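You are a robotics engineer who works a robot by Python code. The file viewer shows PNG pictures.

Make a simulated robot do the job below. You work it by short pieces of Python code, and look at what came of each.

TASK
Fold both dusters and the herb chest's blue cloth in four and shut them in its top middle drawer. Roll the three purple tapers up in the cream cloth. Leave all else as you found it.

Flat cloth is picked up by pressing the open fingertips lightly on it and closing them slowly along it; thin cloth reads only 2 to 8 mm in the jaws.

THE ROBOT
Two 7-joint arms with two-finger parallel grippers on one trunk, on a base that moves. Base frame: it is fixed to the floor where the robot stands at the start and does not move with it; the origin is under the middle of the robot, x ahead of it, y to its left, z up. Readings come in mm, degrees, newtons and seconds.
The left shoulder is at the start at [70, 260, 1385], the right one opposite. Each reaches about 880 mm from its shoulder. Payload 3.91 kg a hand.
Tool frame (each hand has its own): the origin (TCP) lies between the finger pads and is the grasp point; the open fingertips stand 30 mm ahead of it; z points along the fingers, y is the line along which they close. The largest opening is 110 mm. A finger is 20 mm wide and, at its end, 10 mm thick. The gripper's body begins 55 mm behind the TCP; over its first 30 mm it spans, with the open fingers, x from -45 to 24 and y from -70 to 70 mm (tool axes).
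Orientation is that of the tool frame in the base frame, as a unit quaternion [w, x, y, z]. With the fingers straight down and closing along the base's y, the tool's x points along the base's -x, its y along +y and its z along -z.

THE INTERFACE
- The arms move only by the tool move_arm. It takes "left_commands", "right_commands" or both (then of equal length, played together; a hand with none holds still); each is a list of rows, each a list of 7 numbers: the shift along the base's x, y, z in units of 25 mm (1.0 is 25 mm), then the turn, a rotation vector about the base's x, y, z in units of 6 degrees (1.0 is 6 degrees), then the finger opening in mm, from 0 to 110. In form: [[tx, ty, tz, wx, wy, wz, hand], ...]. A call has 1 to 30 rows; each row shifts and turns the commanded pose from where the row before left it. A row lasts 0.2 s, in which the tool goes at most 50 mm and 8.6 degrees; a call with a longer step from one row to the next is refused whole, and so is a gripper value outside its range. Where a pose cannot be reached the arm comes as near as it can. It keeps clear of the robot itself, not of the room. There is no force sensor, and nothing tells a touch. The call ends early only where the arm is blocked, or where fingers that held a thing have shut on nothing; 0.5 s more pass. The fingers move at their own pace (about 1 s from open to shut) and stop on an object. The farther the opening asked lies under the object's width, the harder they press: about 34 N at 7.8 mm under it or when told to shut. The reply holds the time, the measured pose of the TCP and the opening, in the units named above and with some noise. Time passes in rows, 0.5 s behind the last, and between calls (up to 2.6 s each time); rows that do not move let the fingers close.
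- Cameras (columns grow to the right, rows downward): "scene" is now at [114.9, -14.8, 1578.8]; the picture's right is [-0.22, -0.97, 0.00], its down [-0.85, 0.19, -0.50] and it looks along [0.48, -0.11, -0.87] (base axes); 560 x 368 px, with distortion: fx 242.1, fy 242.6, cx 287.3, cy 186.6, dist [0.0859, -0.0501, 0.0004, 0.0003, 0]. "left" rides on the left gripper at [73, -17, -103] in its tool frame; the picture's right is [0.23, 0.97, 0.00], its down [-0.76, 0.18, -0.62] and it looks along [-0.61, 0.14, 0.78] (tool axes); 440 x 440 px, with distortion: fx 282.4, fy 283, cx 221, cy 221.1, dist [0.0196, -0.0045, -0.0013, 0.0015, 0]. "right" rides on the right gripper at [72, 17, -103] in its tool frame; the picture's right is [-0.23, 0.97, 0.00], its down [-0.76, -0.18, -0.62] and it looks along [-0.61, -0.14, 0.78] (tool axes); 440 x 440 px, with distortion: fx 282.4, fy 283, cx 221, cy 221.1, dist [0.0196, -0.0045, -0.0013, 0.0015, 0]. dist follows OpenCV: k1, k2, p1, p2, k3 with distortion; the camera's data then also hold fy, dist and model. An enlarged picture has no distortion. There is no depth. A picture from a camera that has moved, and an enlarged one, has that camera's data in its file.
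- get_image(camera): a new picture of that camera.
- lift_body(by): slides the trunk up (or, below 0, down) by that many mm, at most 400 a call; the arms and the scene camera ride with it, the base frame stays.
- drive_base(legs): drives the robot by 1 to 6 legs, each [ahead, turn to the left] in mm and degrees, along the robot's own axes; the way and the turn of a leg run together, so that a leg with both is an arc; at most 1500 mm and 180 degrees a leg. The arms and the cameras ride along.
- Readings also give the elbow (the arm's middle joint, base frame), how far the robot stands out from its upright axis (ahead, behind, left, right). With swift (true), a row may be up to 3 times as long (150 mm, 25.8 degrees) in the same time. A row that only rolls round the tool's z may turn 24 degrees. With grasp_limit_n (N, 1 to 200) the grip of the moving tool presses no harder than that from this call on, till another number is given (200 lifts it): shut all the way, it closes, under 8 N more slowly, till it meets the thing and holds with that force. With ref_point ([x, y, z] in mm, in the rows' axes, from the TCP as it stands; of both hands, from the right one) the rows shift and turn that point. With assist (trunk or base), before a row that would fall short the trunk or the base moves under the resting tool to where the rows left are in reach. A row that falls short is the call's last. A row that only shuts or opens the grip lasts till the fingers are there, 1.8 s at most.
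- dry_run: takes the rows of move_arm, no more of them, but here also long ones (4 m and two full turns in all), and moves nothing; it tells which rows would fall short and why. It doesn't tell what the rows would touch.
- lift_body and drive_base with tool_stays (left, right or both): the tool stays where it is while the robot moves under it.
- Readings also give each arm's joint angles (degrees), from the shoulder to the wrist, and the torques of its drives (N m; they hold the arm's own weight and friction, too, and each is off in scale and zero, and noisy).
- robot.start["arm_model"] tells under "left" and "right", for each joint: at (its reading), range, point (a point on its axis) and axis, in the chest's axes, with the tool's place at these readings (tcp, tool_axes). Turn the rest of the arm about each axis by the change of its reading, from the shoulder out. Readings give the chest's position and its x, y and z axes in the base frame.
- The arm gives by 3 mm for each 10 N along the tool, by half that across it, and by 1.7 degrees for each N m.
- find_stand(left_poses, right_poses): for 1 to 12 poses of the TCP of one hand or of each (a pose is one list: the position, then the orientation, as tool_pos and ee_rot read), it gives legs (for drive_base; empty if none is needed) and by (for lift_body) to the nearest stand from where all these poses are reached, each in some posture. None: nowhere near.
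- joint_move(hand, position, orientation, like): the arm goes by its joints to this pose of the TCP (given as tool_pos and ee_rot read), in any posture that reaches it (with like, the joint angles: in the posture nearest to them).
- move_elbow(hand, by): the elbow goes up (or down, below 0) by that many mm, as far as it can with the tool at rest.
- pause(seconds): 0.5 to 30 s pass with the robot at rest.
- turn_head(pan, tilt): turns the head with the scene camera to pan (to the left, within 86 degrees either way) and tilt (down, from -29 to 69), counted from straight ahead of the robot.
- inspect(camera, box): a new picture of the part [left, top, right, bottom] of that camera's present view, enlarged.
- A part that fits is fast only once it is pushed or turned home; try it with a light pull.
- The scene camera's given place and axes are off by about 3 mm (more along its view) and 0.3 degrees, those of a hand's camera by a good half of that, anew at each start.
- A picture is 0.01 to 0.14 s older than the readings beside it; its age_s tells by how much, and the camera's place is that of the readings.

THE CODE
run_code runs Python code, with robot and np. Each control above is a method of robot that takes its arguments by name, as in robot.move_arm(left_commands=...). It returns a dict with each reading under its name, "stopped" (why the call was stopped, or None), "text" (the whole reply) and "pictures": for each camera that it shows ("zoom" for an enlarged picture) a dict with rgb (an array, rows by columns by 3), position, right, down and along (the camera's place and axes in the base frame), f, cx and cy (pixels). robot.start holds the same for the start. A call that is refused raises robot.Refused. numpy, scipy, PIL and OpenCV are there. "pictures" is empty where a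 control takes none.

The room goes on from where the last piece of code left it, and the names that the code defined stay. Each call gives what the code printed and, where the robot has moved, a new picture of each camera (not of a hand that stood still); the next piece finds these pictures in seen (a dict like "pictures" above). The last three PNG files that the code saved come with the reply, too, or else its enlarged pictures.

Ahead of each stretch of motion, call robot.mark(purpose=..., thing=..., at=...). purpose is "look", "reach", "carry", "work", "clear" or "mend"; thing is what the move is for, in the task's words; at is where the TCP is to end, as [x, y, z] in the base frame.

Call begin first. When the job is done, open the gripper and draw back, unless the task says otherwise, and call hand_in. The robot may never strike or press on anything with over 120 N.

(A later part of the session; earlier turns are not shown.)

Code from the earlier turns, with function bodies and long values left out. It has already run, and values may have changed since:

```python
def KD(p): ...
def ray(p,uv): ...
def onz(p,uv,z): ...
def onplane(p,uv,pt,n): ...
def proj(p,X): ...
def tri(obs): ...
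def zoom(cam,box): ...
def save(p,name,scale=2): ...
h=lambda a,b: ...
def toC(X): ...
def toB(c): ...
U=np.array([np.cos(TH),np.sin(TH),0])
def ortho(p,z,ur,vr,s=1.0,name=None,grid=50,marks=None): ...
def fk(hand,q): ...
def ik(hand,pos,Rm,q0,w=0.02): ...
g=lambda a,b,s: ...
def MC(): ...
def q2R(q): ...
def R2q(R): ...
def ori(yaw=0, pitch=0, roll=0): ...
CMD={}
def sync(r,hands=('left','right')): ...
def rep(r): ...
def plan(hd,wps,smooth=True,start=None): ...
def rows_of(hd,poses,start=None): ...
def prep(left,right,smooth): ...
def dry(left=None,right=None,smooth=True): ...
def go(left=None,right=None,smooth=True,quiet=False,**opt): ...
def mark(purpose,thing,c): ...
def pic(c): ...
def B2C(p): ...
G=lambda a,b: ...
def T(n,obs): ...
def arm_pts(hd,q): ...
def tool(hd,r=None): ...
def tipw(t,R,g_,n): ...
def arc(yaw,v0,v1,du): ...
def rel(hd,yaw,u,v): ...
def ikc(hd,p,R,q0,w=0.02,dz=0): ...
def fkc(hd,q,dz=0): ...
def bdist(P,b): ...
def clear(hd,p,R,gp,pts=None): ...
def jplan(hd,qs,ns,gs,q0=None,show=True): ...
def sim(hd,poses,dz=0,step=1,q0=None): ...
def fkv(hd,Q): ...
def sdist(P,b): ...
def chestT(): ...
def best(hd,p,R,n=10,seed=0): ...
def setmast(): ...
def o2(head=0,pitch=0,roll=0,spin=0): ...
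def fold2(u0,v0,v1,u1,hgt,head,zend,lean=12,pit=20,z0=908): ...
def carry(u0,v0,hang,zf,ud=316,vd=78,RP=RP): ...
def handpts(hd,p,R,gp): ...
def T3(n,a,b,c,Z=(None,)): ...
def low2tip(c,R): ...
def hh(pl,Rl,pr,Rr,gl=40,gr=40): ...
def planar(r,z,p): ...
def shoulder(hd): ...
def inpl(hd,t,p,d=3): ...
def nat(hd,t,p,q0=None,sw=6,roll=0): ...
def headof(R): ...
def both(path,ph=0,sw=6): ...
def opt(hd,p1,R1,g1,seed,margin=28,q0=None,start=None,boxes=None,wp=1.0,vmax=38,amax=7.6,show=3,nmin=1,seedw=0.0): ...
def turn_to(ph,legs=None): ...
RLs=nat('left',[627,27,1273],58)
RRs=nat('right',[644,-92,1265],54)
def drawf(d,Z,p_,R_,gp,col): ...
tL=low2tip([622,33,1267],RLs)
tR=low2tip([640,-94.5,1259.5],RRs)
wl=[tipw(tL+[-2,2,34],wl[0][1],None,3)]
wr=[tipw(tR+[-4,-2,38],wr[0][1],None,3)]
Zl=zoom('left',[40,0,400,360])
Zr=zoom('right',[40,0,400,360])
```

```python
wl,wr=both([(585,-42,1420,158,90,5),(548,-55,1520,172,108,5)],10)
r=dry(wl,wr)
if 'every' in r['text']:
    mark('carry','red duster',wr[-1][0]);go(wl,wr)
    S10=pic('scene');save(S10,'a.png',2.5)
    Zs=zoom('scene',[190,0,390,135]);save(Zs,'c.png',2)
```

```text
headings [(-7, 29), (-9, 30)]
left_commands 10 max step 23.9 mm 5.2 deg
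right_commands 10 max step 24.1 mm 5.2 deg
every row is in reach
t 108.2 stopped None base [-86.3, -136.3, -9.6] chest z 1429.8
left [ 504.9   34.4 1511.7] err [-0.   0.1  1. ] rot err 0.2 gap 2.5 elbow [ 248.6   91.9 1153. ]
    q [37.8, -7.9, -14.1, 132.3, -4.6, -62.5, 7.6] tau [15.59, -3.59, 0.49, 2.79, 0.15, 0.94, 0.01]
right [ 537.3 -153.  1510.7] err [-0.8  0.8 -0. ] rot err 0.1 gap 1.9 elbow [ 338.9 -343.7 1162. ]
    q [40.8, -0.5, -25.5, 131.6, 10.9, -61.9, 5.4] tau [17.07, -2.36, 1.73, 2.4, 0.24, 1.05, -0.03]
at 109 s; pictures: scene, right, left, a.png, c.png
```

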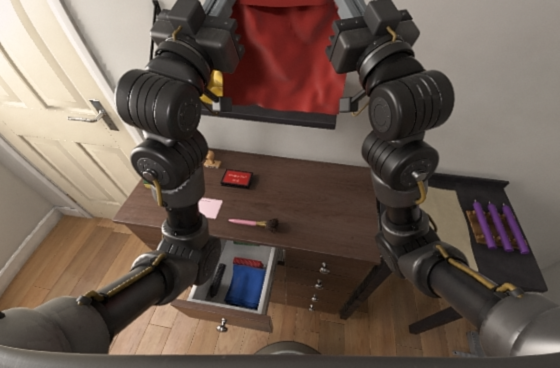

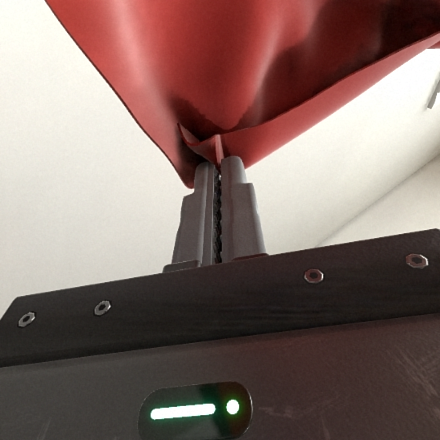

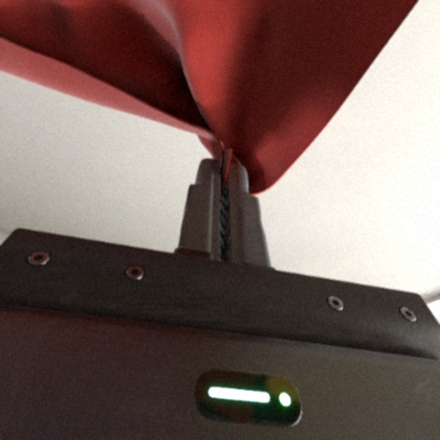

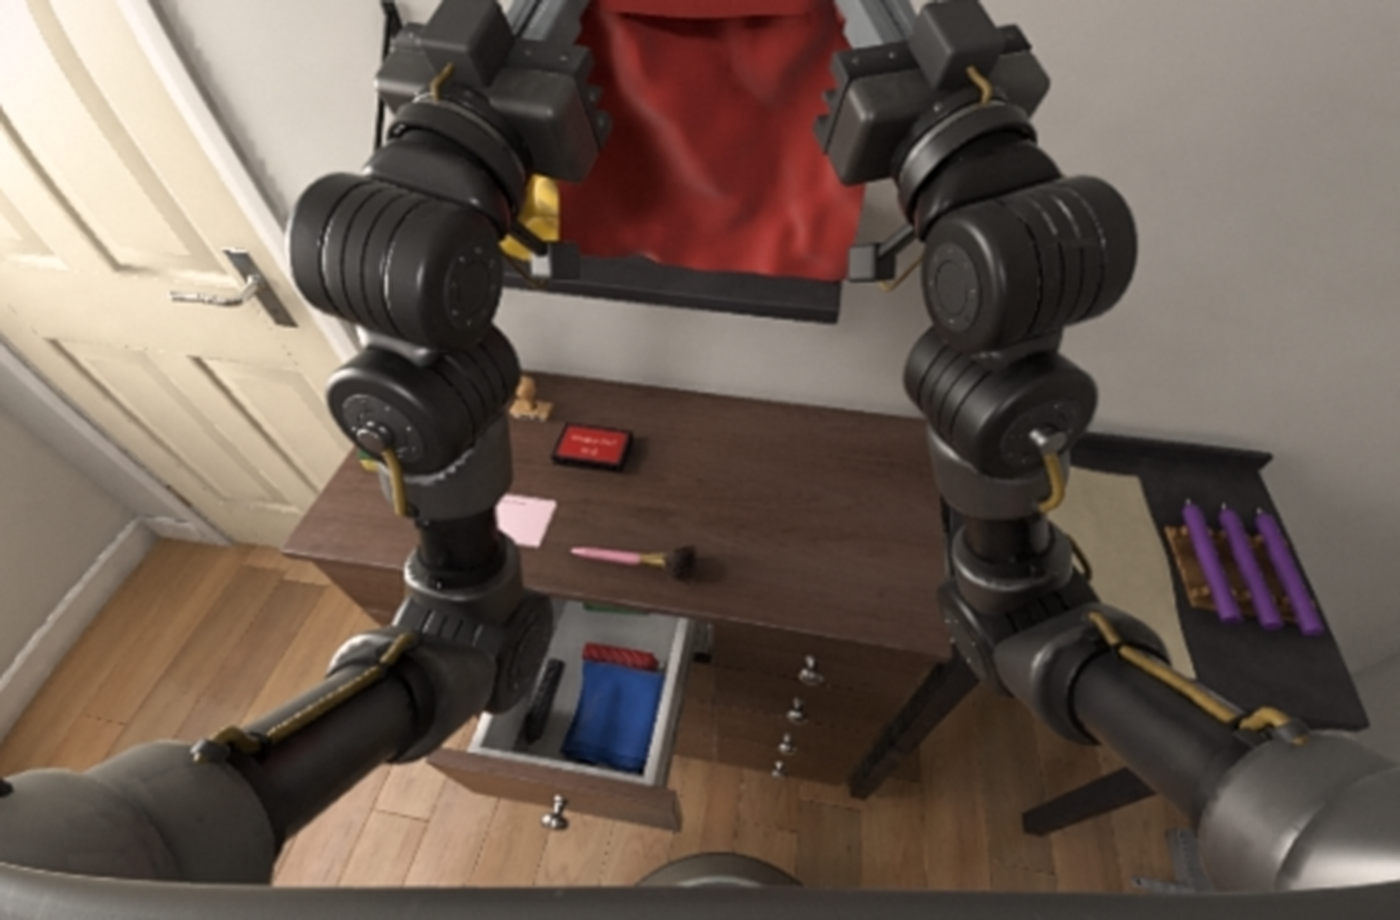

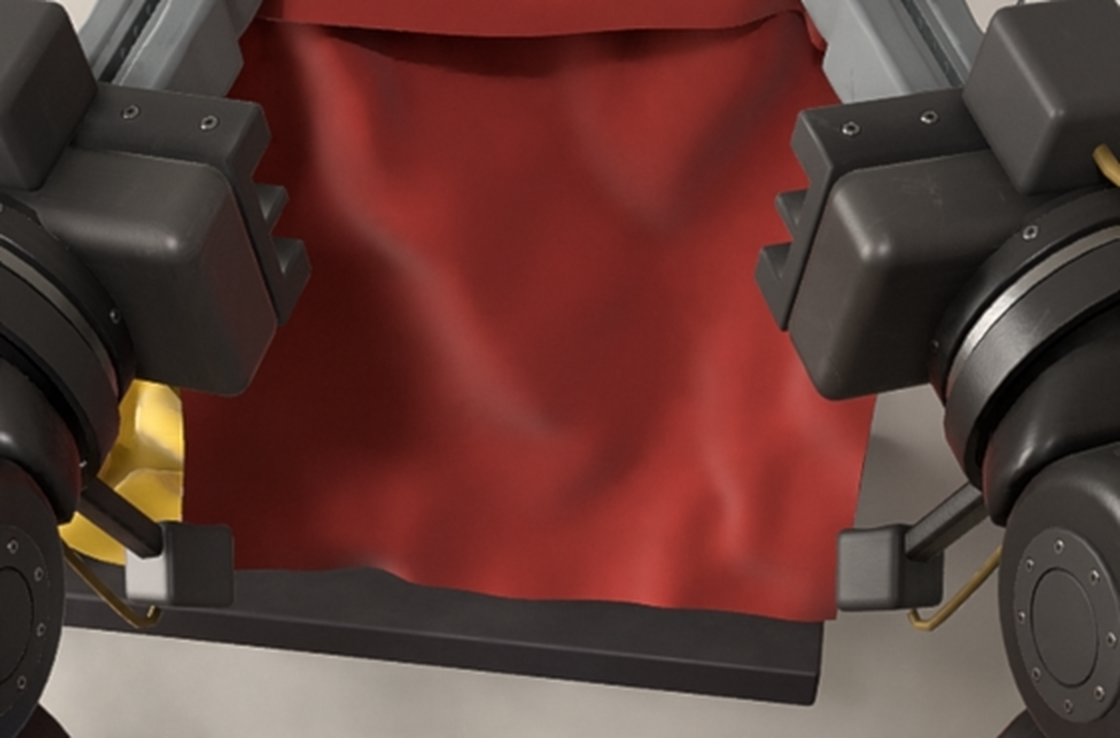

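```python
for z in (1262,1275,1290):
    print(z,[toC(onz(Zs,h(*uv),z)) for uv in [(836,620),(600,602),(370,568),(240,570),(183,520)]])
print([toC(onplane(Zs,h(*uv),toB([548,-55,0]),toB([np.cos(.17),np.sin(.17),0]))) for uv in [(836,620),(240,570),(183,520),(875,400)]])
```

```text
1262 [array([ 622.2, -177.8, 1262. ]), array([ 617.6,  -72.3, 1262. ]), array([ 625.6,   36.5, 1262. ]), array([ 613.9,   95.3, 1262. ]), array([ 648.8,  134.8, 1262. ])]
1275 [array([ 603.5, -176.4, 1275. ]), array([ 599.1,  -74.6, 1275. ]), array([ 606.8,   30.4, 1275. ]), array([ 595.5,   87.1, 1275. ]), array([ 629.2,  125.3, 1275. ])]
1290 [array([ 582. , -174.9, 1290. ]), array([ 577.7,  -77.3, 1290. ]), array([ 585.1,   23.3, 1290. ]), array([ 574.2,   77.7, 1290. ]), array([ 606.6,  114.2, 1290. ])]
[array([ 568.4, -173.9, 1299.4]), array([ 528.7,   57.4, 1322.2]), array([ 525.7,   74.8, 1343.6]), array([ 568.2, -172.4, 1389.9])]
at 109 s; pictures: none, as the robot has not moved
```

```python
mark('carry','red duster',[460,-310,1180])
r=turn_to(-5)
tl=CMD['left'][0]+30*CMD['left'][1][:,2];tr=CMD['right'][0]+30*CMD['right'][1][:,2];print(tl,tr,np.linalg.norm(tl-tr))
wl,wr=both([(522,-218,1350,172,88,5),(478,-220,1175,172,68,5)],0)
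r=dry(wl,wr)
if 'every' in r['text']:
    go(wl,wr)
    S10=pic('scene');save(S10,'a.png',2.5)
    Zs=zoom('scene',[200,110,380,260]);save(Zs,'c.png',2)
```

```text
base [ -35.3 -161.8    0. ] heading -4.9 None
[ 562.9 -120.1 1520.7] [ 548.5 -290.7 1520.1] 171.25108001376867
headings [(-27, 14), (-29, 15)]
left_commands 10 max step 34.3 mm 4.0 deg
right_commands 10 max step 34.7 mm 4.0 deg
every row is in reach
t 113.8 stopped None base [-86.5, -141.2, -24.1] chest z 1429.8
left [ 453.2 -121.4 1187.3] err [-0.5 -0.9  1.1] rot err 0.2 gap 2.5 elbow [  99.1   83.2 1053. ]
    q [2.1, 0.8, -21.9, 135.7, -7.4, -69.1, 7.7] tau [6.99, -3.48, 0.59, 6.9, 0.33, 0.7, -0.08]
right [ 450.3 -313.7 1187. ] err [-0.8 -0.5  0.8] rot err 0.2 gap 1.9 elbow [  69.2 -466.2 1057. ]
    q [5.2, 7.7, -28.2, 135.3, 10.7, -69.0, 1.7] tau [9.24, -0.86, 1.17, 6.35, 0.09, 0.95, 0.01]
at 114 s; pictures: scene, right, left, a.png, c.png
```

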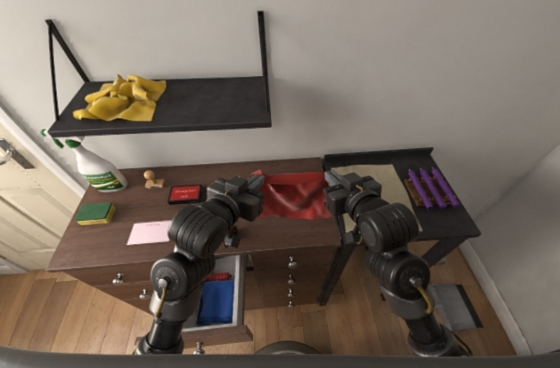

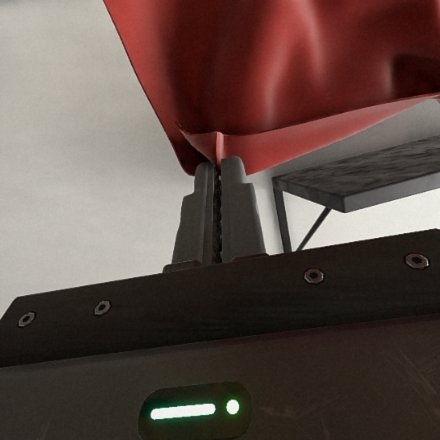

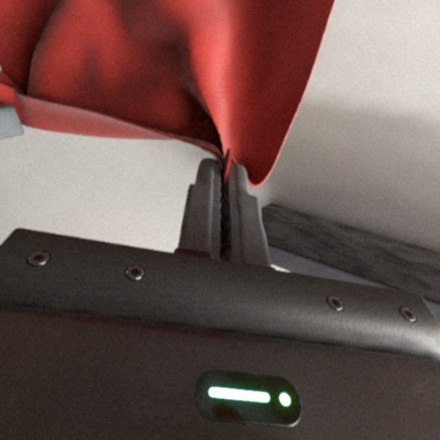

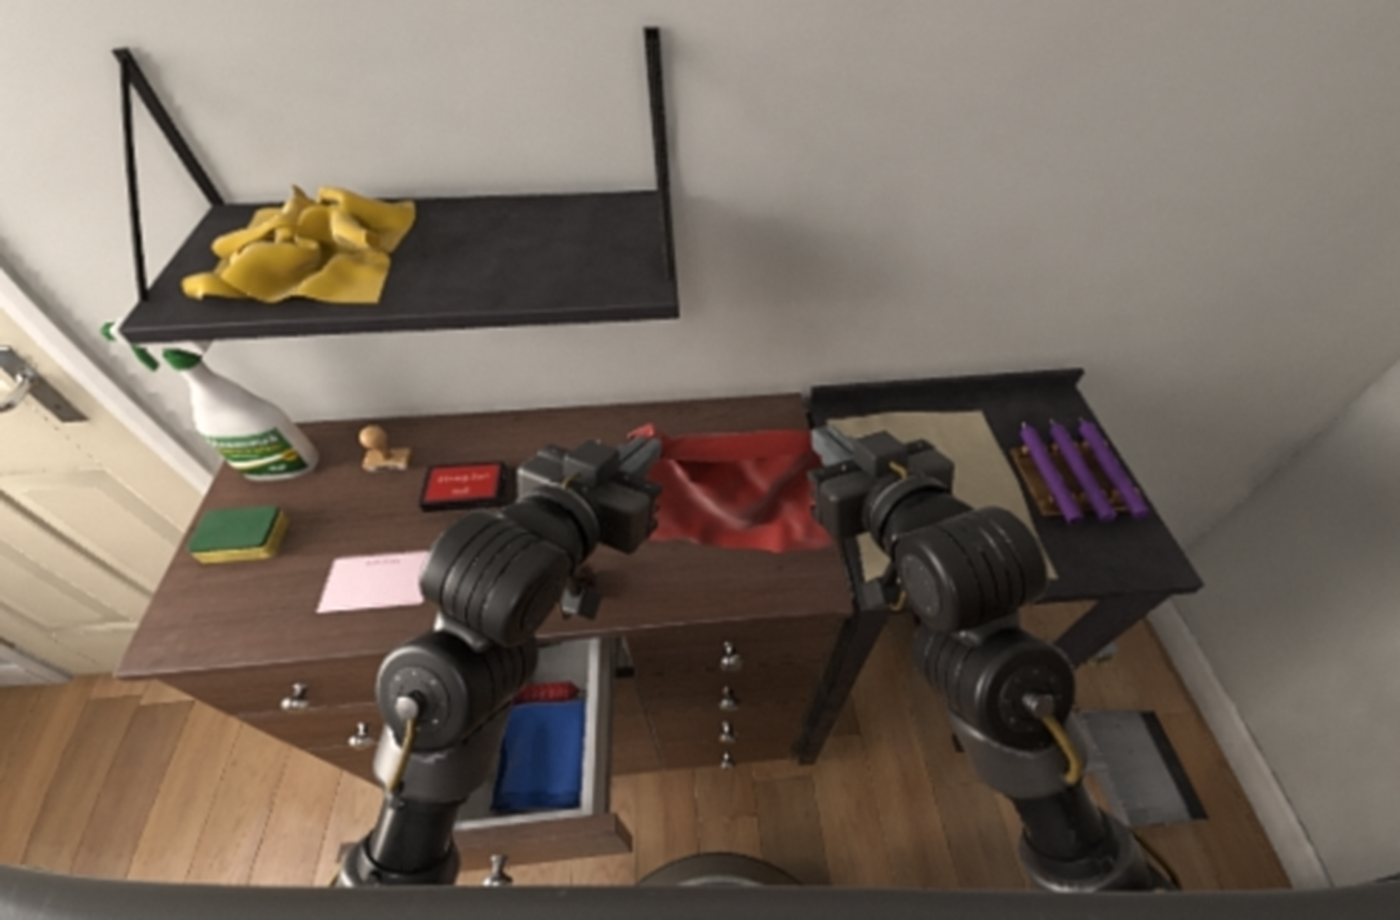

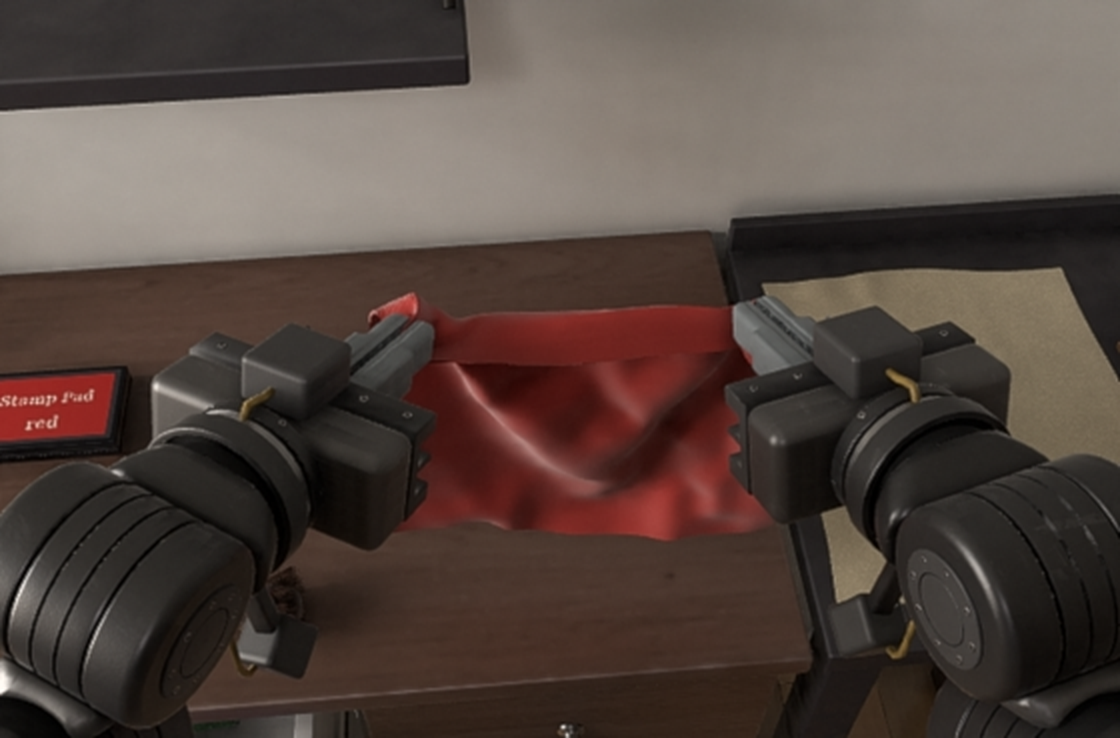

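```python
for u in (478,490,500): print(u,[toC(onplane(Zs,h(*uv),u*U,U)) for uv in [(400,531),(490,520),(660,540),(775,523)]])
wl,wr=both([(474,-218,1145,172,65,2),(500,-218,1108,172,62,2),(555,-218,1062,172,56,3),(590,-218,1030,172,52,3)],0)
r=dry(wl,wr)
if 'every' in r['text']:
    mark('work','red duster',wr[-1][0]);go(wl,wr)
    Zs=zoom('scene',[200,130,380,280]);save(Zs,'c.png',2)
```

```text
478 [array([ 478. , -112.9,  989.1]), array([ 478. , -168.8,  994.2]), array([ 478. , -277.7,  953.9]), array([ 478. , -351.7,  964.5])]
490 [array([ 490. , -111.1,  969.2]), array([ 490. , -168.7,  974.5]), array([ 490. , -281. ,  932.9]), array([ 490. , -357.3,  943.9])]
500 [array([ 500. , -109.6,  952.7]), array([ 500. , -168.7,  958.1]), array([ 500. , -283.7,  915.5]), array([ 500. , -361.9,  926.7])]
headings [(-29, 15), (-28, 14), (-24, 12), (-22, 11)]
left_commands 10 max step 25.0 mm 2.3 deg
right_commands 10 max step 25.2 mm 2.1 deg
every row is in reach
t 118.1 stopped None base [-86.5, -141.2, -24.1] chest z 1429.9
left [ 567.4 -124.1 1050.3] err [-0.8 -1.1  1.8] rot err 0.2 gap 2.5 elbow [ 157.2   47.3 1067. ]
    q [11.5, -4.2, -17.9, 102.4, 2.1, -62.5, -1.8] tau [11.68, -3.74, 0.0, 8.26, 0.24, 0.54, -0.05]
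right [ 566.4 -309.6 1049.2] err [-0.4 -1.   0.7] rot err 0.2 gap 1.9 elbow [ 147.2 -462.3 1077. ]
    q [17.3, 6.0, -26.9, 99.8, -3.5, -61.3, 18.4] tau [14.16, -1.54, 2.3, 7.2, 0.72, 0.65, -0.02]
at 118 s; pictures: scene, right, left, c.png
```

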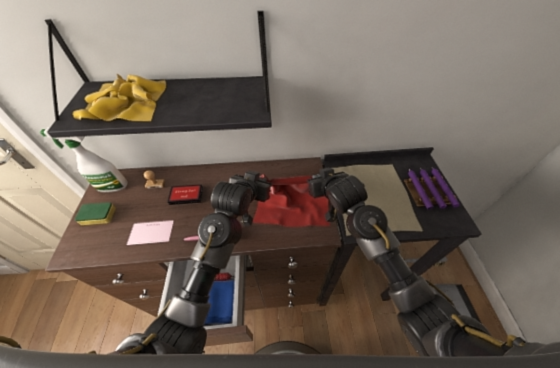

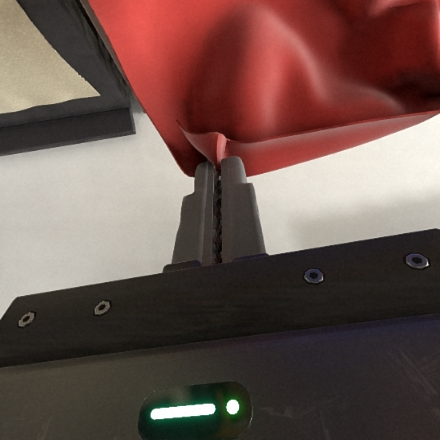

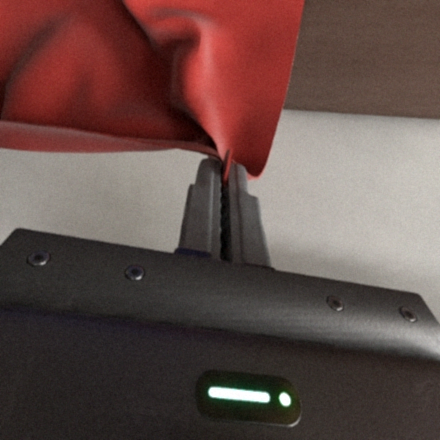

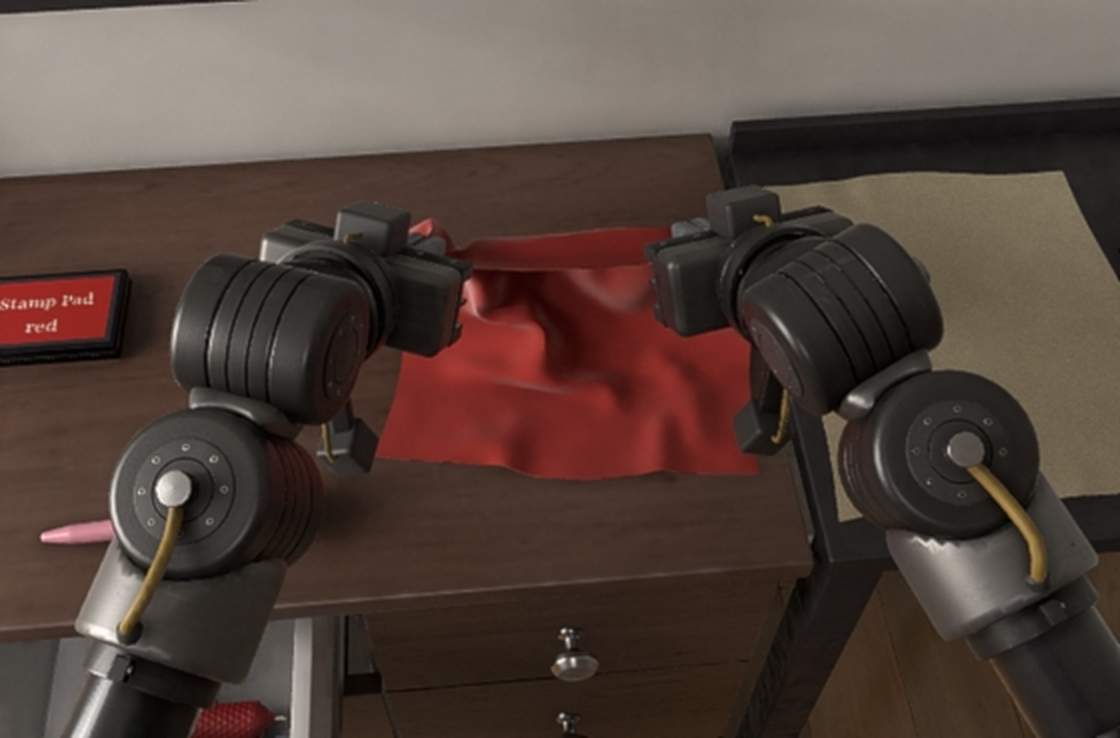

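```python
print([toC(onz(Zs,h(*uv),904)) for uv in [(377,457),(490,466),(560,479),(660,472),(757,474),(404,352),(750,345)]])
ortho(Zs,904,(400,700),(-400,-30),2.5,'a.png');
```

```text
[array([513. , -89.3, 904. ]), array([ 499.3, -166.6,  904. ]), array([ 485.2, -213.5,  904. ]), array([ 484.6, -282.1,  904. ]), array([ 477.4, -347.9,  904. ]), array([ 599.4, -109. ,  904. ]), array([ 583.7, -363.4,  904. ])]
at 118 s; pictures: a.png
```

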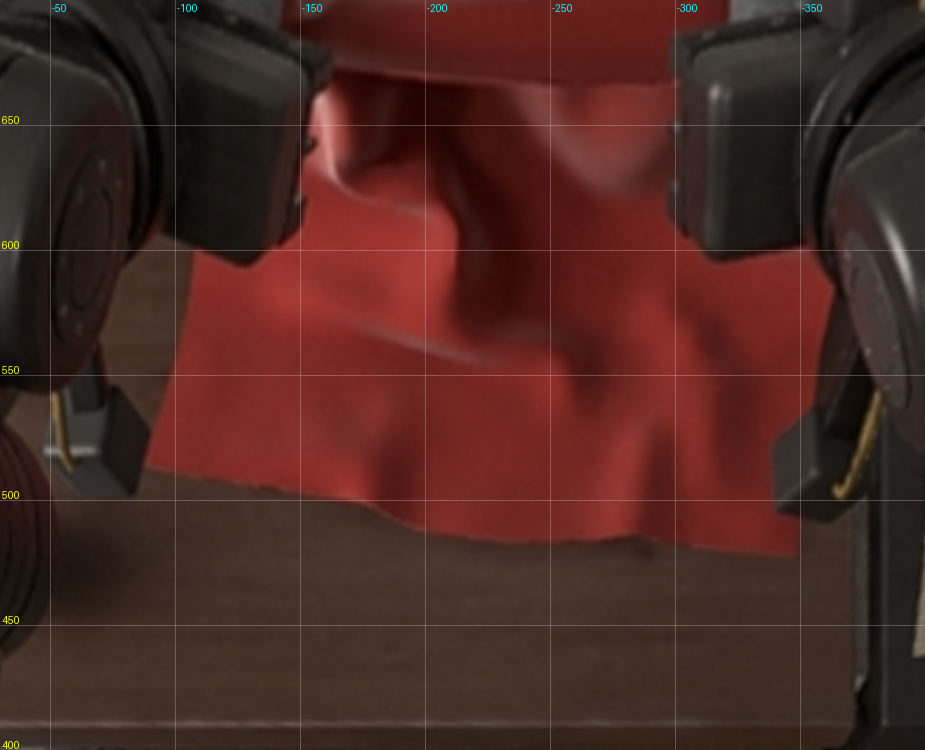

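```python
def pair(u,vc,z,s,p,n,ph,hl,hr):
    e=np.array([-np.sin(np.radians(ph)),np.cos(np.radians(ph)),0]);c=np.array([u,vc,z])
    return tipw(c+e*s/2,o2(hl,p),None,n),tipw(c-e*s/2,o2(hr,p),None,n)
P=[pair(628,-232,1008,172,50,3,-7,-19,12),pair(592,-234,995,172,50,2,-8,-17,14),pair(552,-230,970,171,50,2,-8,-15,16),pair(526,-227,940,170,50,2,-8,-14,17),pair(517,-226,921,170,50,2,-8,-14,17)]
wl=[a for a,b in P];wr=[b for a,b in P]
sim('left',plan('left',wl),step=3);sim('right',plan('right',wr),step=3)
r=dry(wl,wr)
if 'every' in r['text']:
    mark('work','red duster',wr[-1][0]);go(wl,wr)
    Zs=zoom('scene',[200,130,380,280]);save(Zs,'c.png',2)
    Zl=zoom('left',[40,0,400,360]);save(Zl,'a.png',2)
    Zr=zoom('right',[40,0,400,360]);save(Zr,'b.png',2)
```

```text
1 [ 596.9 -130.1 1041.2] q [ 15.6  -5.1 -17.8  95.1   3.3 -60.1  -1.5] e0 elb [ 182.4   39.  1075.6] shelf 95
4 [ 604.  -141.2 1021.2] q [ 17.4  -5.2 -22.8  89.5  12.2 -57.6  -2.1] e0 elb [ 192.3   35.  1079.9] chest 92
7 [ 541.7 -139.4  989.3] q [  9.4  -2.8 -31.4  95.5  25.9 -54.7  -5.5] e0 elb [ 141.4   50.8 1062.1] chest 60
10 [ 509.4 -136.7  948.6] q [  4.4  -2.1 -33.2  93.9  27.4 -48.1  -4.4] e0 elb [ 109.1   57.8 1055.5] chest 20
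11 [ 506.5 -136.3  940.3] q [  3.9  -2.  -33.1  92.9  26.8 -46.7  -3.7] e0 elb [ 105.9   58.7 1055. ] chest 11
1 [ 585.8 -314.6 1041.2] q [ 19.4   4.9 -24.9  94.9  -6.4 -59.6  18.8] e0 elb [ 161.7 -458.  1082.7] chest 113
4 [ 581.2 -323.9 1021.2] q [ 18.2   5.2 -22.1  93.2 -11.2 -57.5  19.4] e0 elb [ 154.3 -460.8 1079.9] chest 92
7 [ 518.  -321.   989.3] q [  9.    8.5 -23.7 100.6 -10.6 -54.6  18.4] e0 elb [  94.3 -476.4 1062.9] chest 60
10 [ 486.1 -317.2  948.6] q [  4.    9.9 -26.5  99.2  -5.6 -48.3  15. ] e0 elb [  61.1 -481.2 1057.7] chest 20
11 [ 483.2 -316.9  940.3] q [  3.6   9.9 -26.8  98.2  -4.7 -46.9  14.4] e0 elb [  57.8 -480.9 1057.3] chest 11
left_commands 11 max step 30.5 mm 1.3 deg
right_commands 11 max step 24.5 mm 1.0 deg
every row is in reach
t 122.1 stopped None base [-86.5, -141.2, -24.1] chest z 1429.9
left [ 506.5 -136.6  940.9] err [-0.  -0.4  0.6] rot err 0.2 gap 2.5 elbow [ 107.6   61.8 1055. ]
    q [4.2, -1.5, -33.7, 93.0, 26.5, -47.1, -2.9] tau [9.24, -4.71, 0.42, 8.2, 0.11, 0.64, -0.02]
right [ 482.6 -317.2  940.8] err [-0.6 -0.4  0.5] rot err 0.2 gap 1.9 elbow [  56.1 -480.3 1057. ]
    q [3.4, 9.9, -26.6, 98.4, -4.7, -46.8, 14.3] tau [10.67, -0.95, 1.56, 7.05, 0.58, 0.81, -0.07]
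at 122 s; pictures: scene, right, left, c.png, a.png, b.png
```

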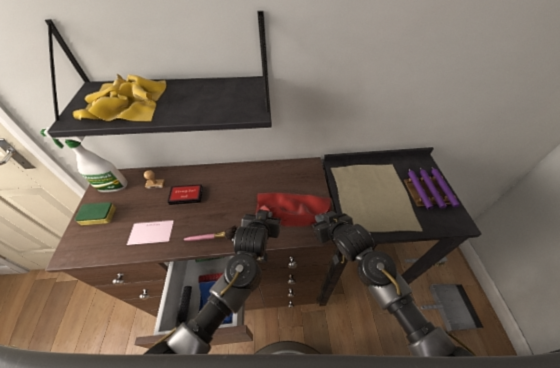

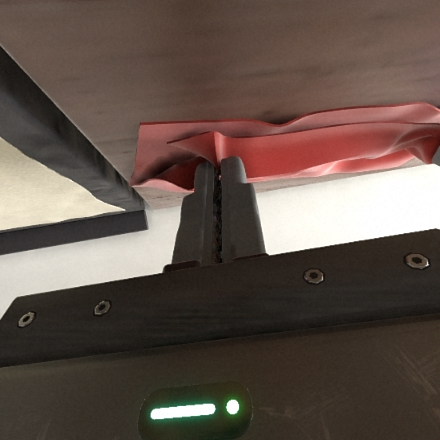

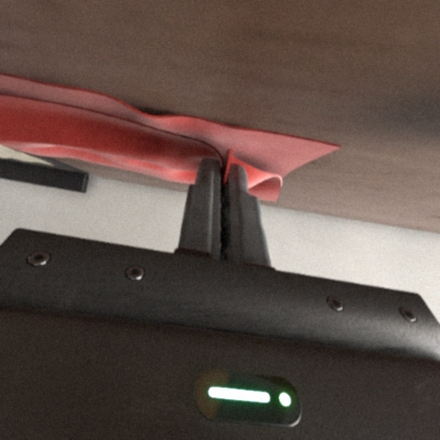

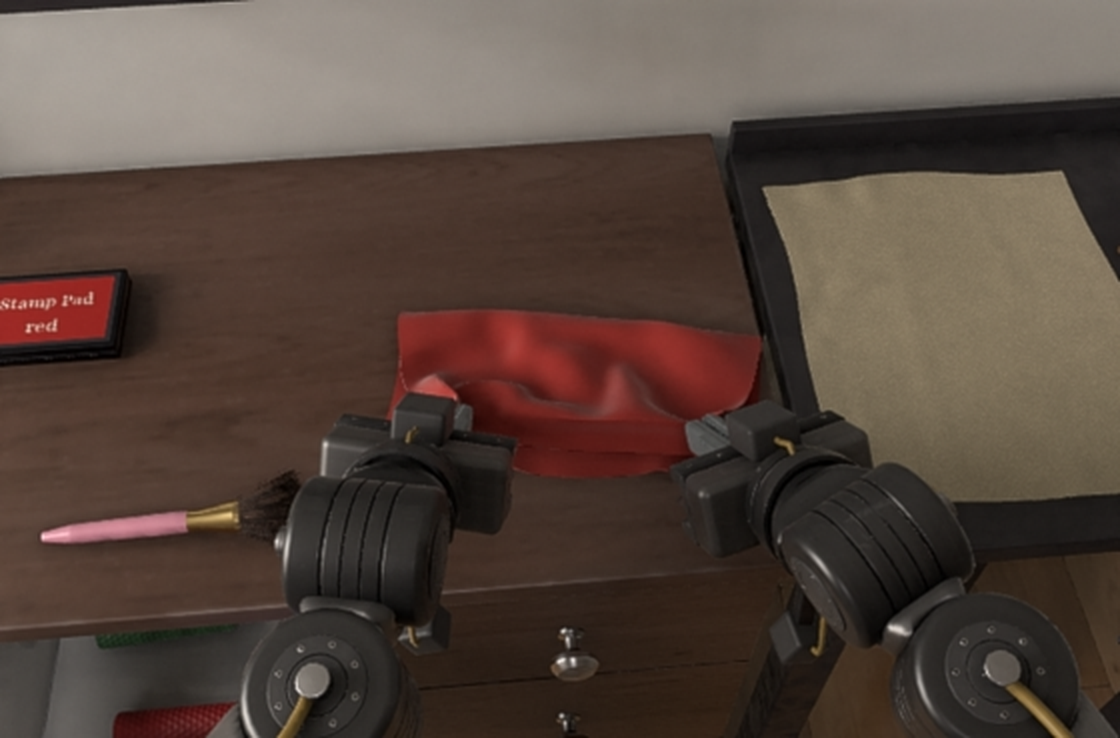

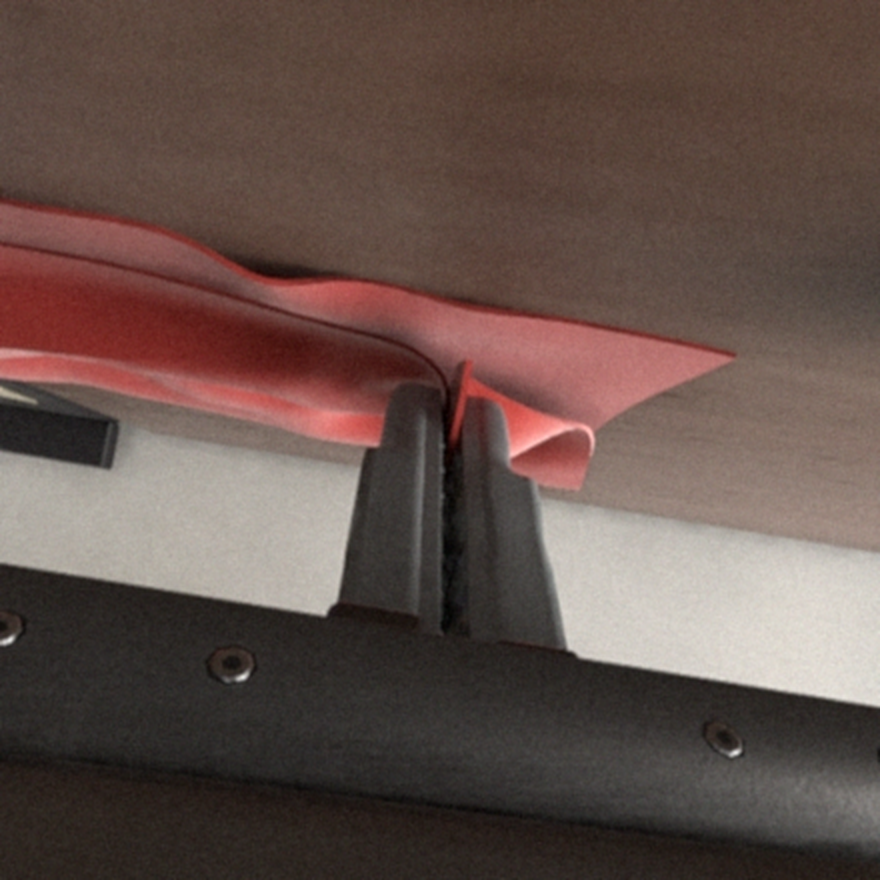

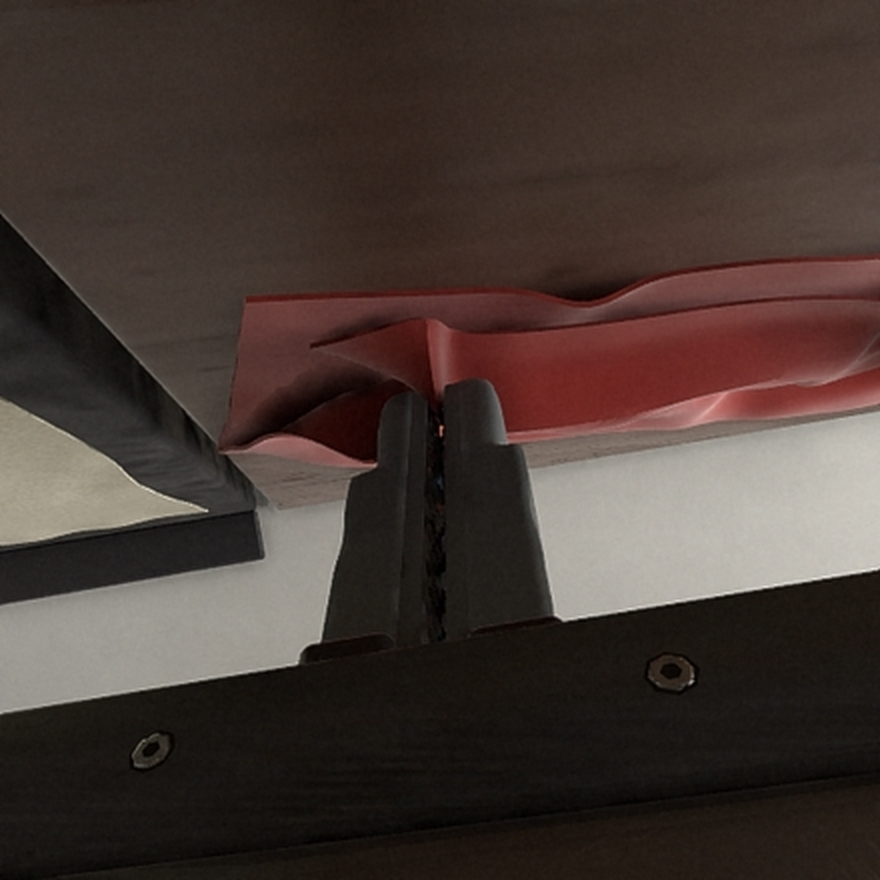

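```python
print('lower FL',toC(onz(Zl,h(735,355),902.5)),'lower FR',toC(onz(Zr,h(245,301),904.5)))
print('lower mid',toC(onz(Zs,h(590,477),904)),toC(onz(Zr,h(820,260),904.5)),toC(onz(Zl,h(60,210),902.5)))
print('upper mid',T('',[(Zs,h(600,451)),(Zr,h(815,299))]))
print('fold',[toC(onz(Zs,h(*uv),908)) for uv in [(398,313),(530,311),(660,321),(762,337)]])
print('tips',[CMD[hd][0]+30*CMD[hd][1][:,2]+10*CMD[hd][1][:,0] for hd in ('left','right')])
```

```text
lower FL [517.2 -87.9 902.5] lower FR [ 468.7 -345.9  904.5]
lower mid [ 484.7 -234.   904. ] [ 481.1 -234.1  904.5] [ 492.4 -211.2  902.5]
 [ 491.9 -237.   913.7] [7.7, 7.7]
upper mid [ 491.9 -237.   913.7]
fold [array([ 632.3, -105.3,  908. ]), array([ 625.7, -203.9,  908. ]), array([ 608.1, -299.7,  908. ]), array([ 587.2, -372.5,  908. ])]
tips [array([ 522.6, -140.3,  913.3]), array([ 499. , -312.1,  913.3])]
at 122 s; pictures: none, as the robot has not moved
```

```python
Rl,Rr=CMD['left'][1],CMD['right'][1]
cl=np.array([517.5,-139.5,902.5]);cr=np.array([498,-312,902.5])
mark('clear','red duster',low2tip(cr,Rr))
go([tipw(low2tip(cl,Rl),Rl,None,2),tipw(low2tip(cl+3*Rl[:,1],Rl),Rl,8,1),tipw(low2tip(cl+24*Rl[:,1],Rl),Rl,50,6)],
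   [tipw(low2tip(cr,Rr),Rr,None,2),tipw(low2tip(cr-3*Rr[:,1],Rr),Rr,8,1),tipw(low2tip(cr-16*Rr[:,1],Rr),Rr,34,6)],smooth=False)
Zs=zoom('scene',[200,130,380,280]);save(Zs,'c.png',2)
Zl=zoom('left',[40,0,400,360]);save(Zl,'a.png',2)
Zr=zoom('right',[40,0,400,360]);save(Zr,'b.png',2)
```

```text
t 124.3 stopped None base [-86.5, -141.2, -24.1] chest z 1429.9
left [ 507.1 -112.8  930.2] err [-0.1 -0.6  0.8] rot err 0.3 gap 50.2 elbow [ 101.4   79.8 1053. ]
    q [2.9, 0.9, -30.9, 93.4, 21.6, -45.8, 0.3] tau [9.18, -4.27, 0.03, 8.18, 0.02, 0.65, -0.04]
right [ 486.9 -333.   930.1] err [ 0.  -0.9  0.7] rot err 0.3 gap 34.1 elbow [  58.1 -489.1 1059. ]
    q [3.7, 11.0, -25.0, 96.1, -7.4, -44.1, 15.9] tau [10.57, 0.17, 1.69, 6.87, 0.3, 0.84, 0.02]
at 124 s; pictures: scene, right, left, c.png, a.png, b.png
```

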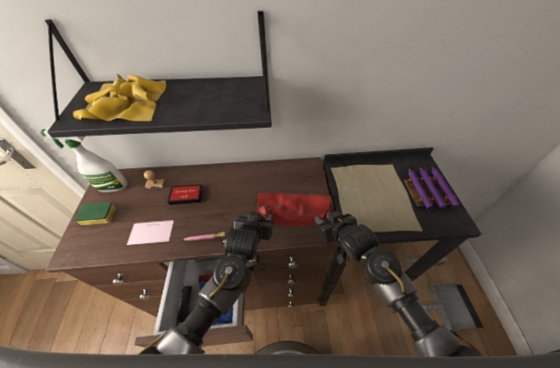

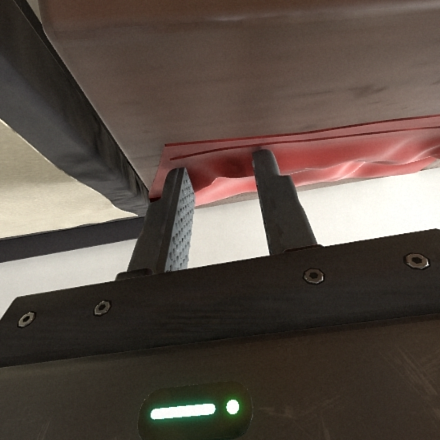

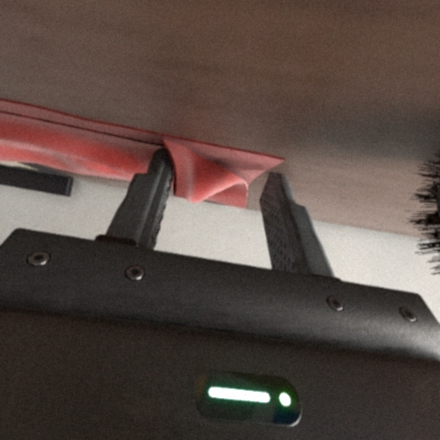

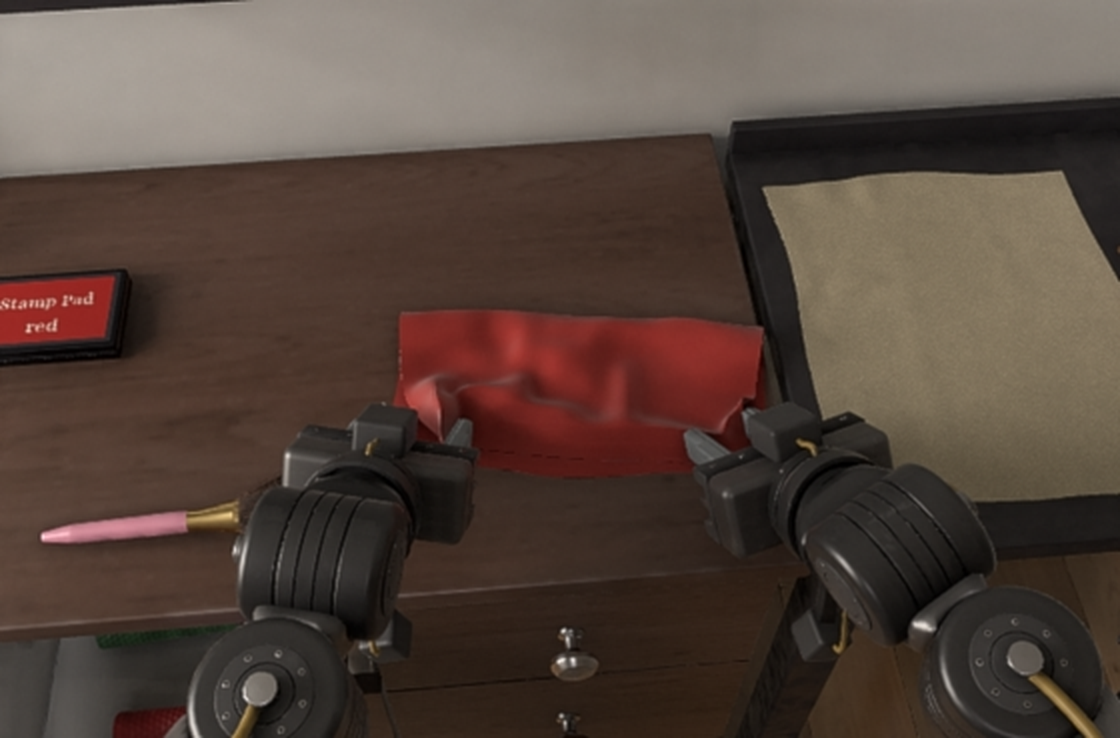

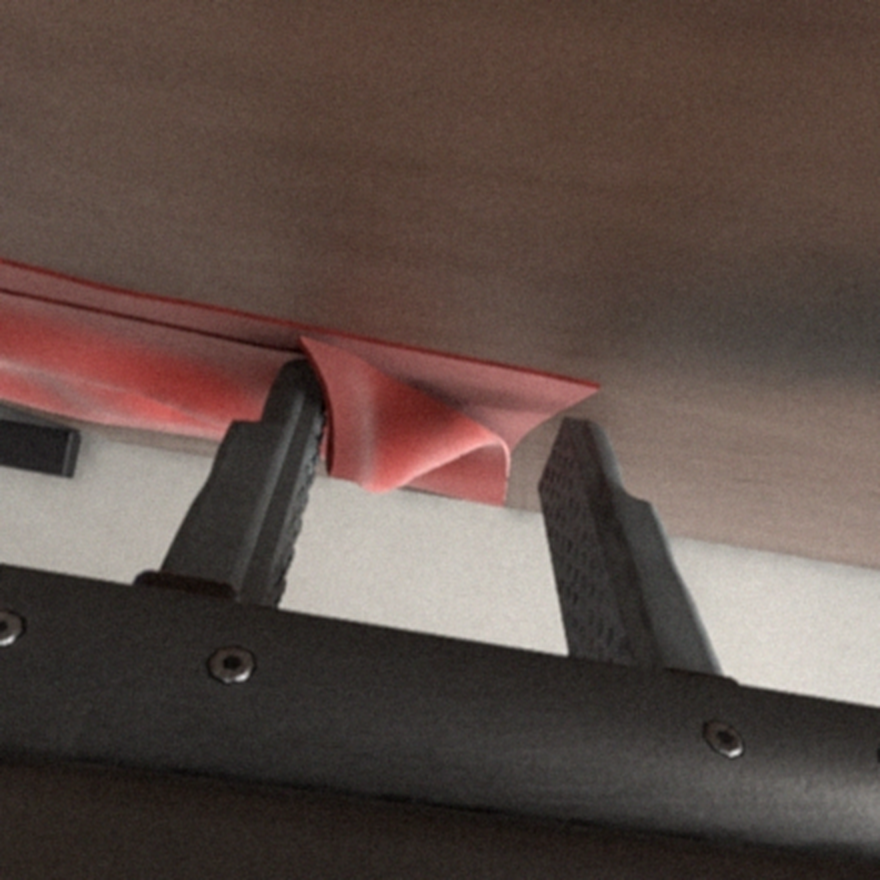

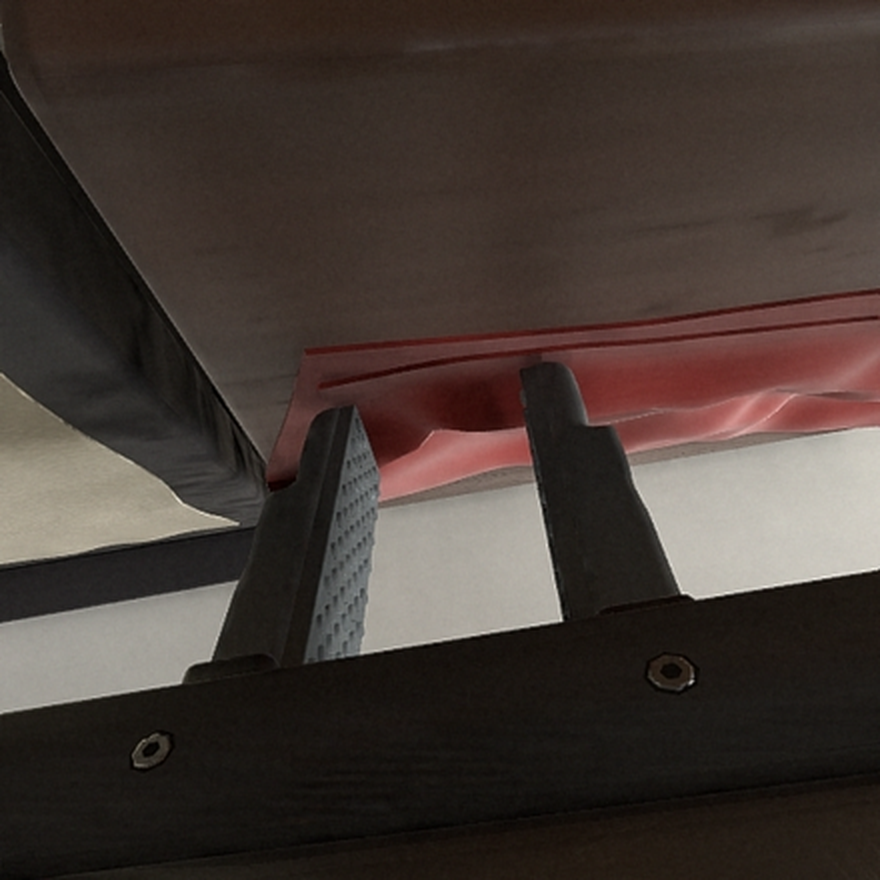

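```python
pl=CMD['left'][0].copy()
go([(pl+[-3,-4,8],None,None,1),(pl+[-28,-2,32],None,None,2)])
Zs=zoom('scene',[235,175,325,240]);save(Zs,'c.png',2)
Zl=zoom('left',[100,20,340,260]);save(Zl,'a.png',2)
```

```text
t 125.4 stopped None base [-86.5, -141.2, -24.1] chest z 1429.9
left [ 479.2 -114.8  962.3] err [-0.  -0.6  0.9] rot err 0.2 gap 50.2 elbow [  82.7   81.7 1051. ]
    q [0.2, 1.3, -34.3, 102.6, 29.8, -51.2, -6.4] tau [8.2, -5.24, -0.17, 7.87, -0.19, 0.75, -0.03]
right [ 486.8 -333.1  930. ] err [-0.  -1.   0.6] rot err 0.3 gap 34.1 elbow [  58.1 -489.1 1059. ]
    q [3.7, 11.0, -25.0, 96.1, -7.3, -44.0, 15.9] tau [10.25, -0.47, 1.48, 7.29, 0.4, 0.75, -0.04]
at 125 s; pictures: scene, left, c.png, a.png
```

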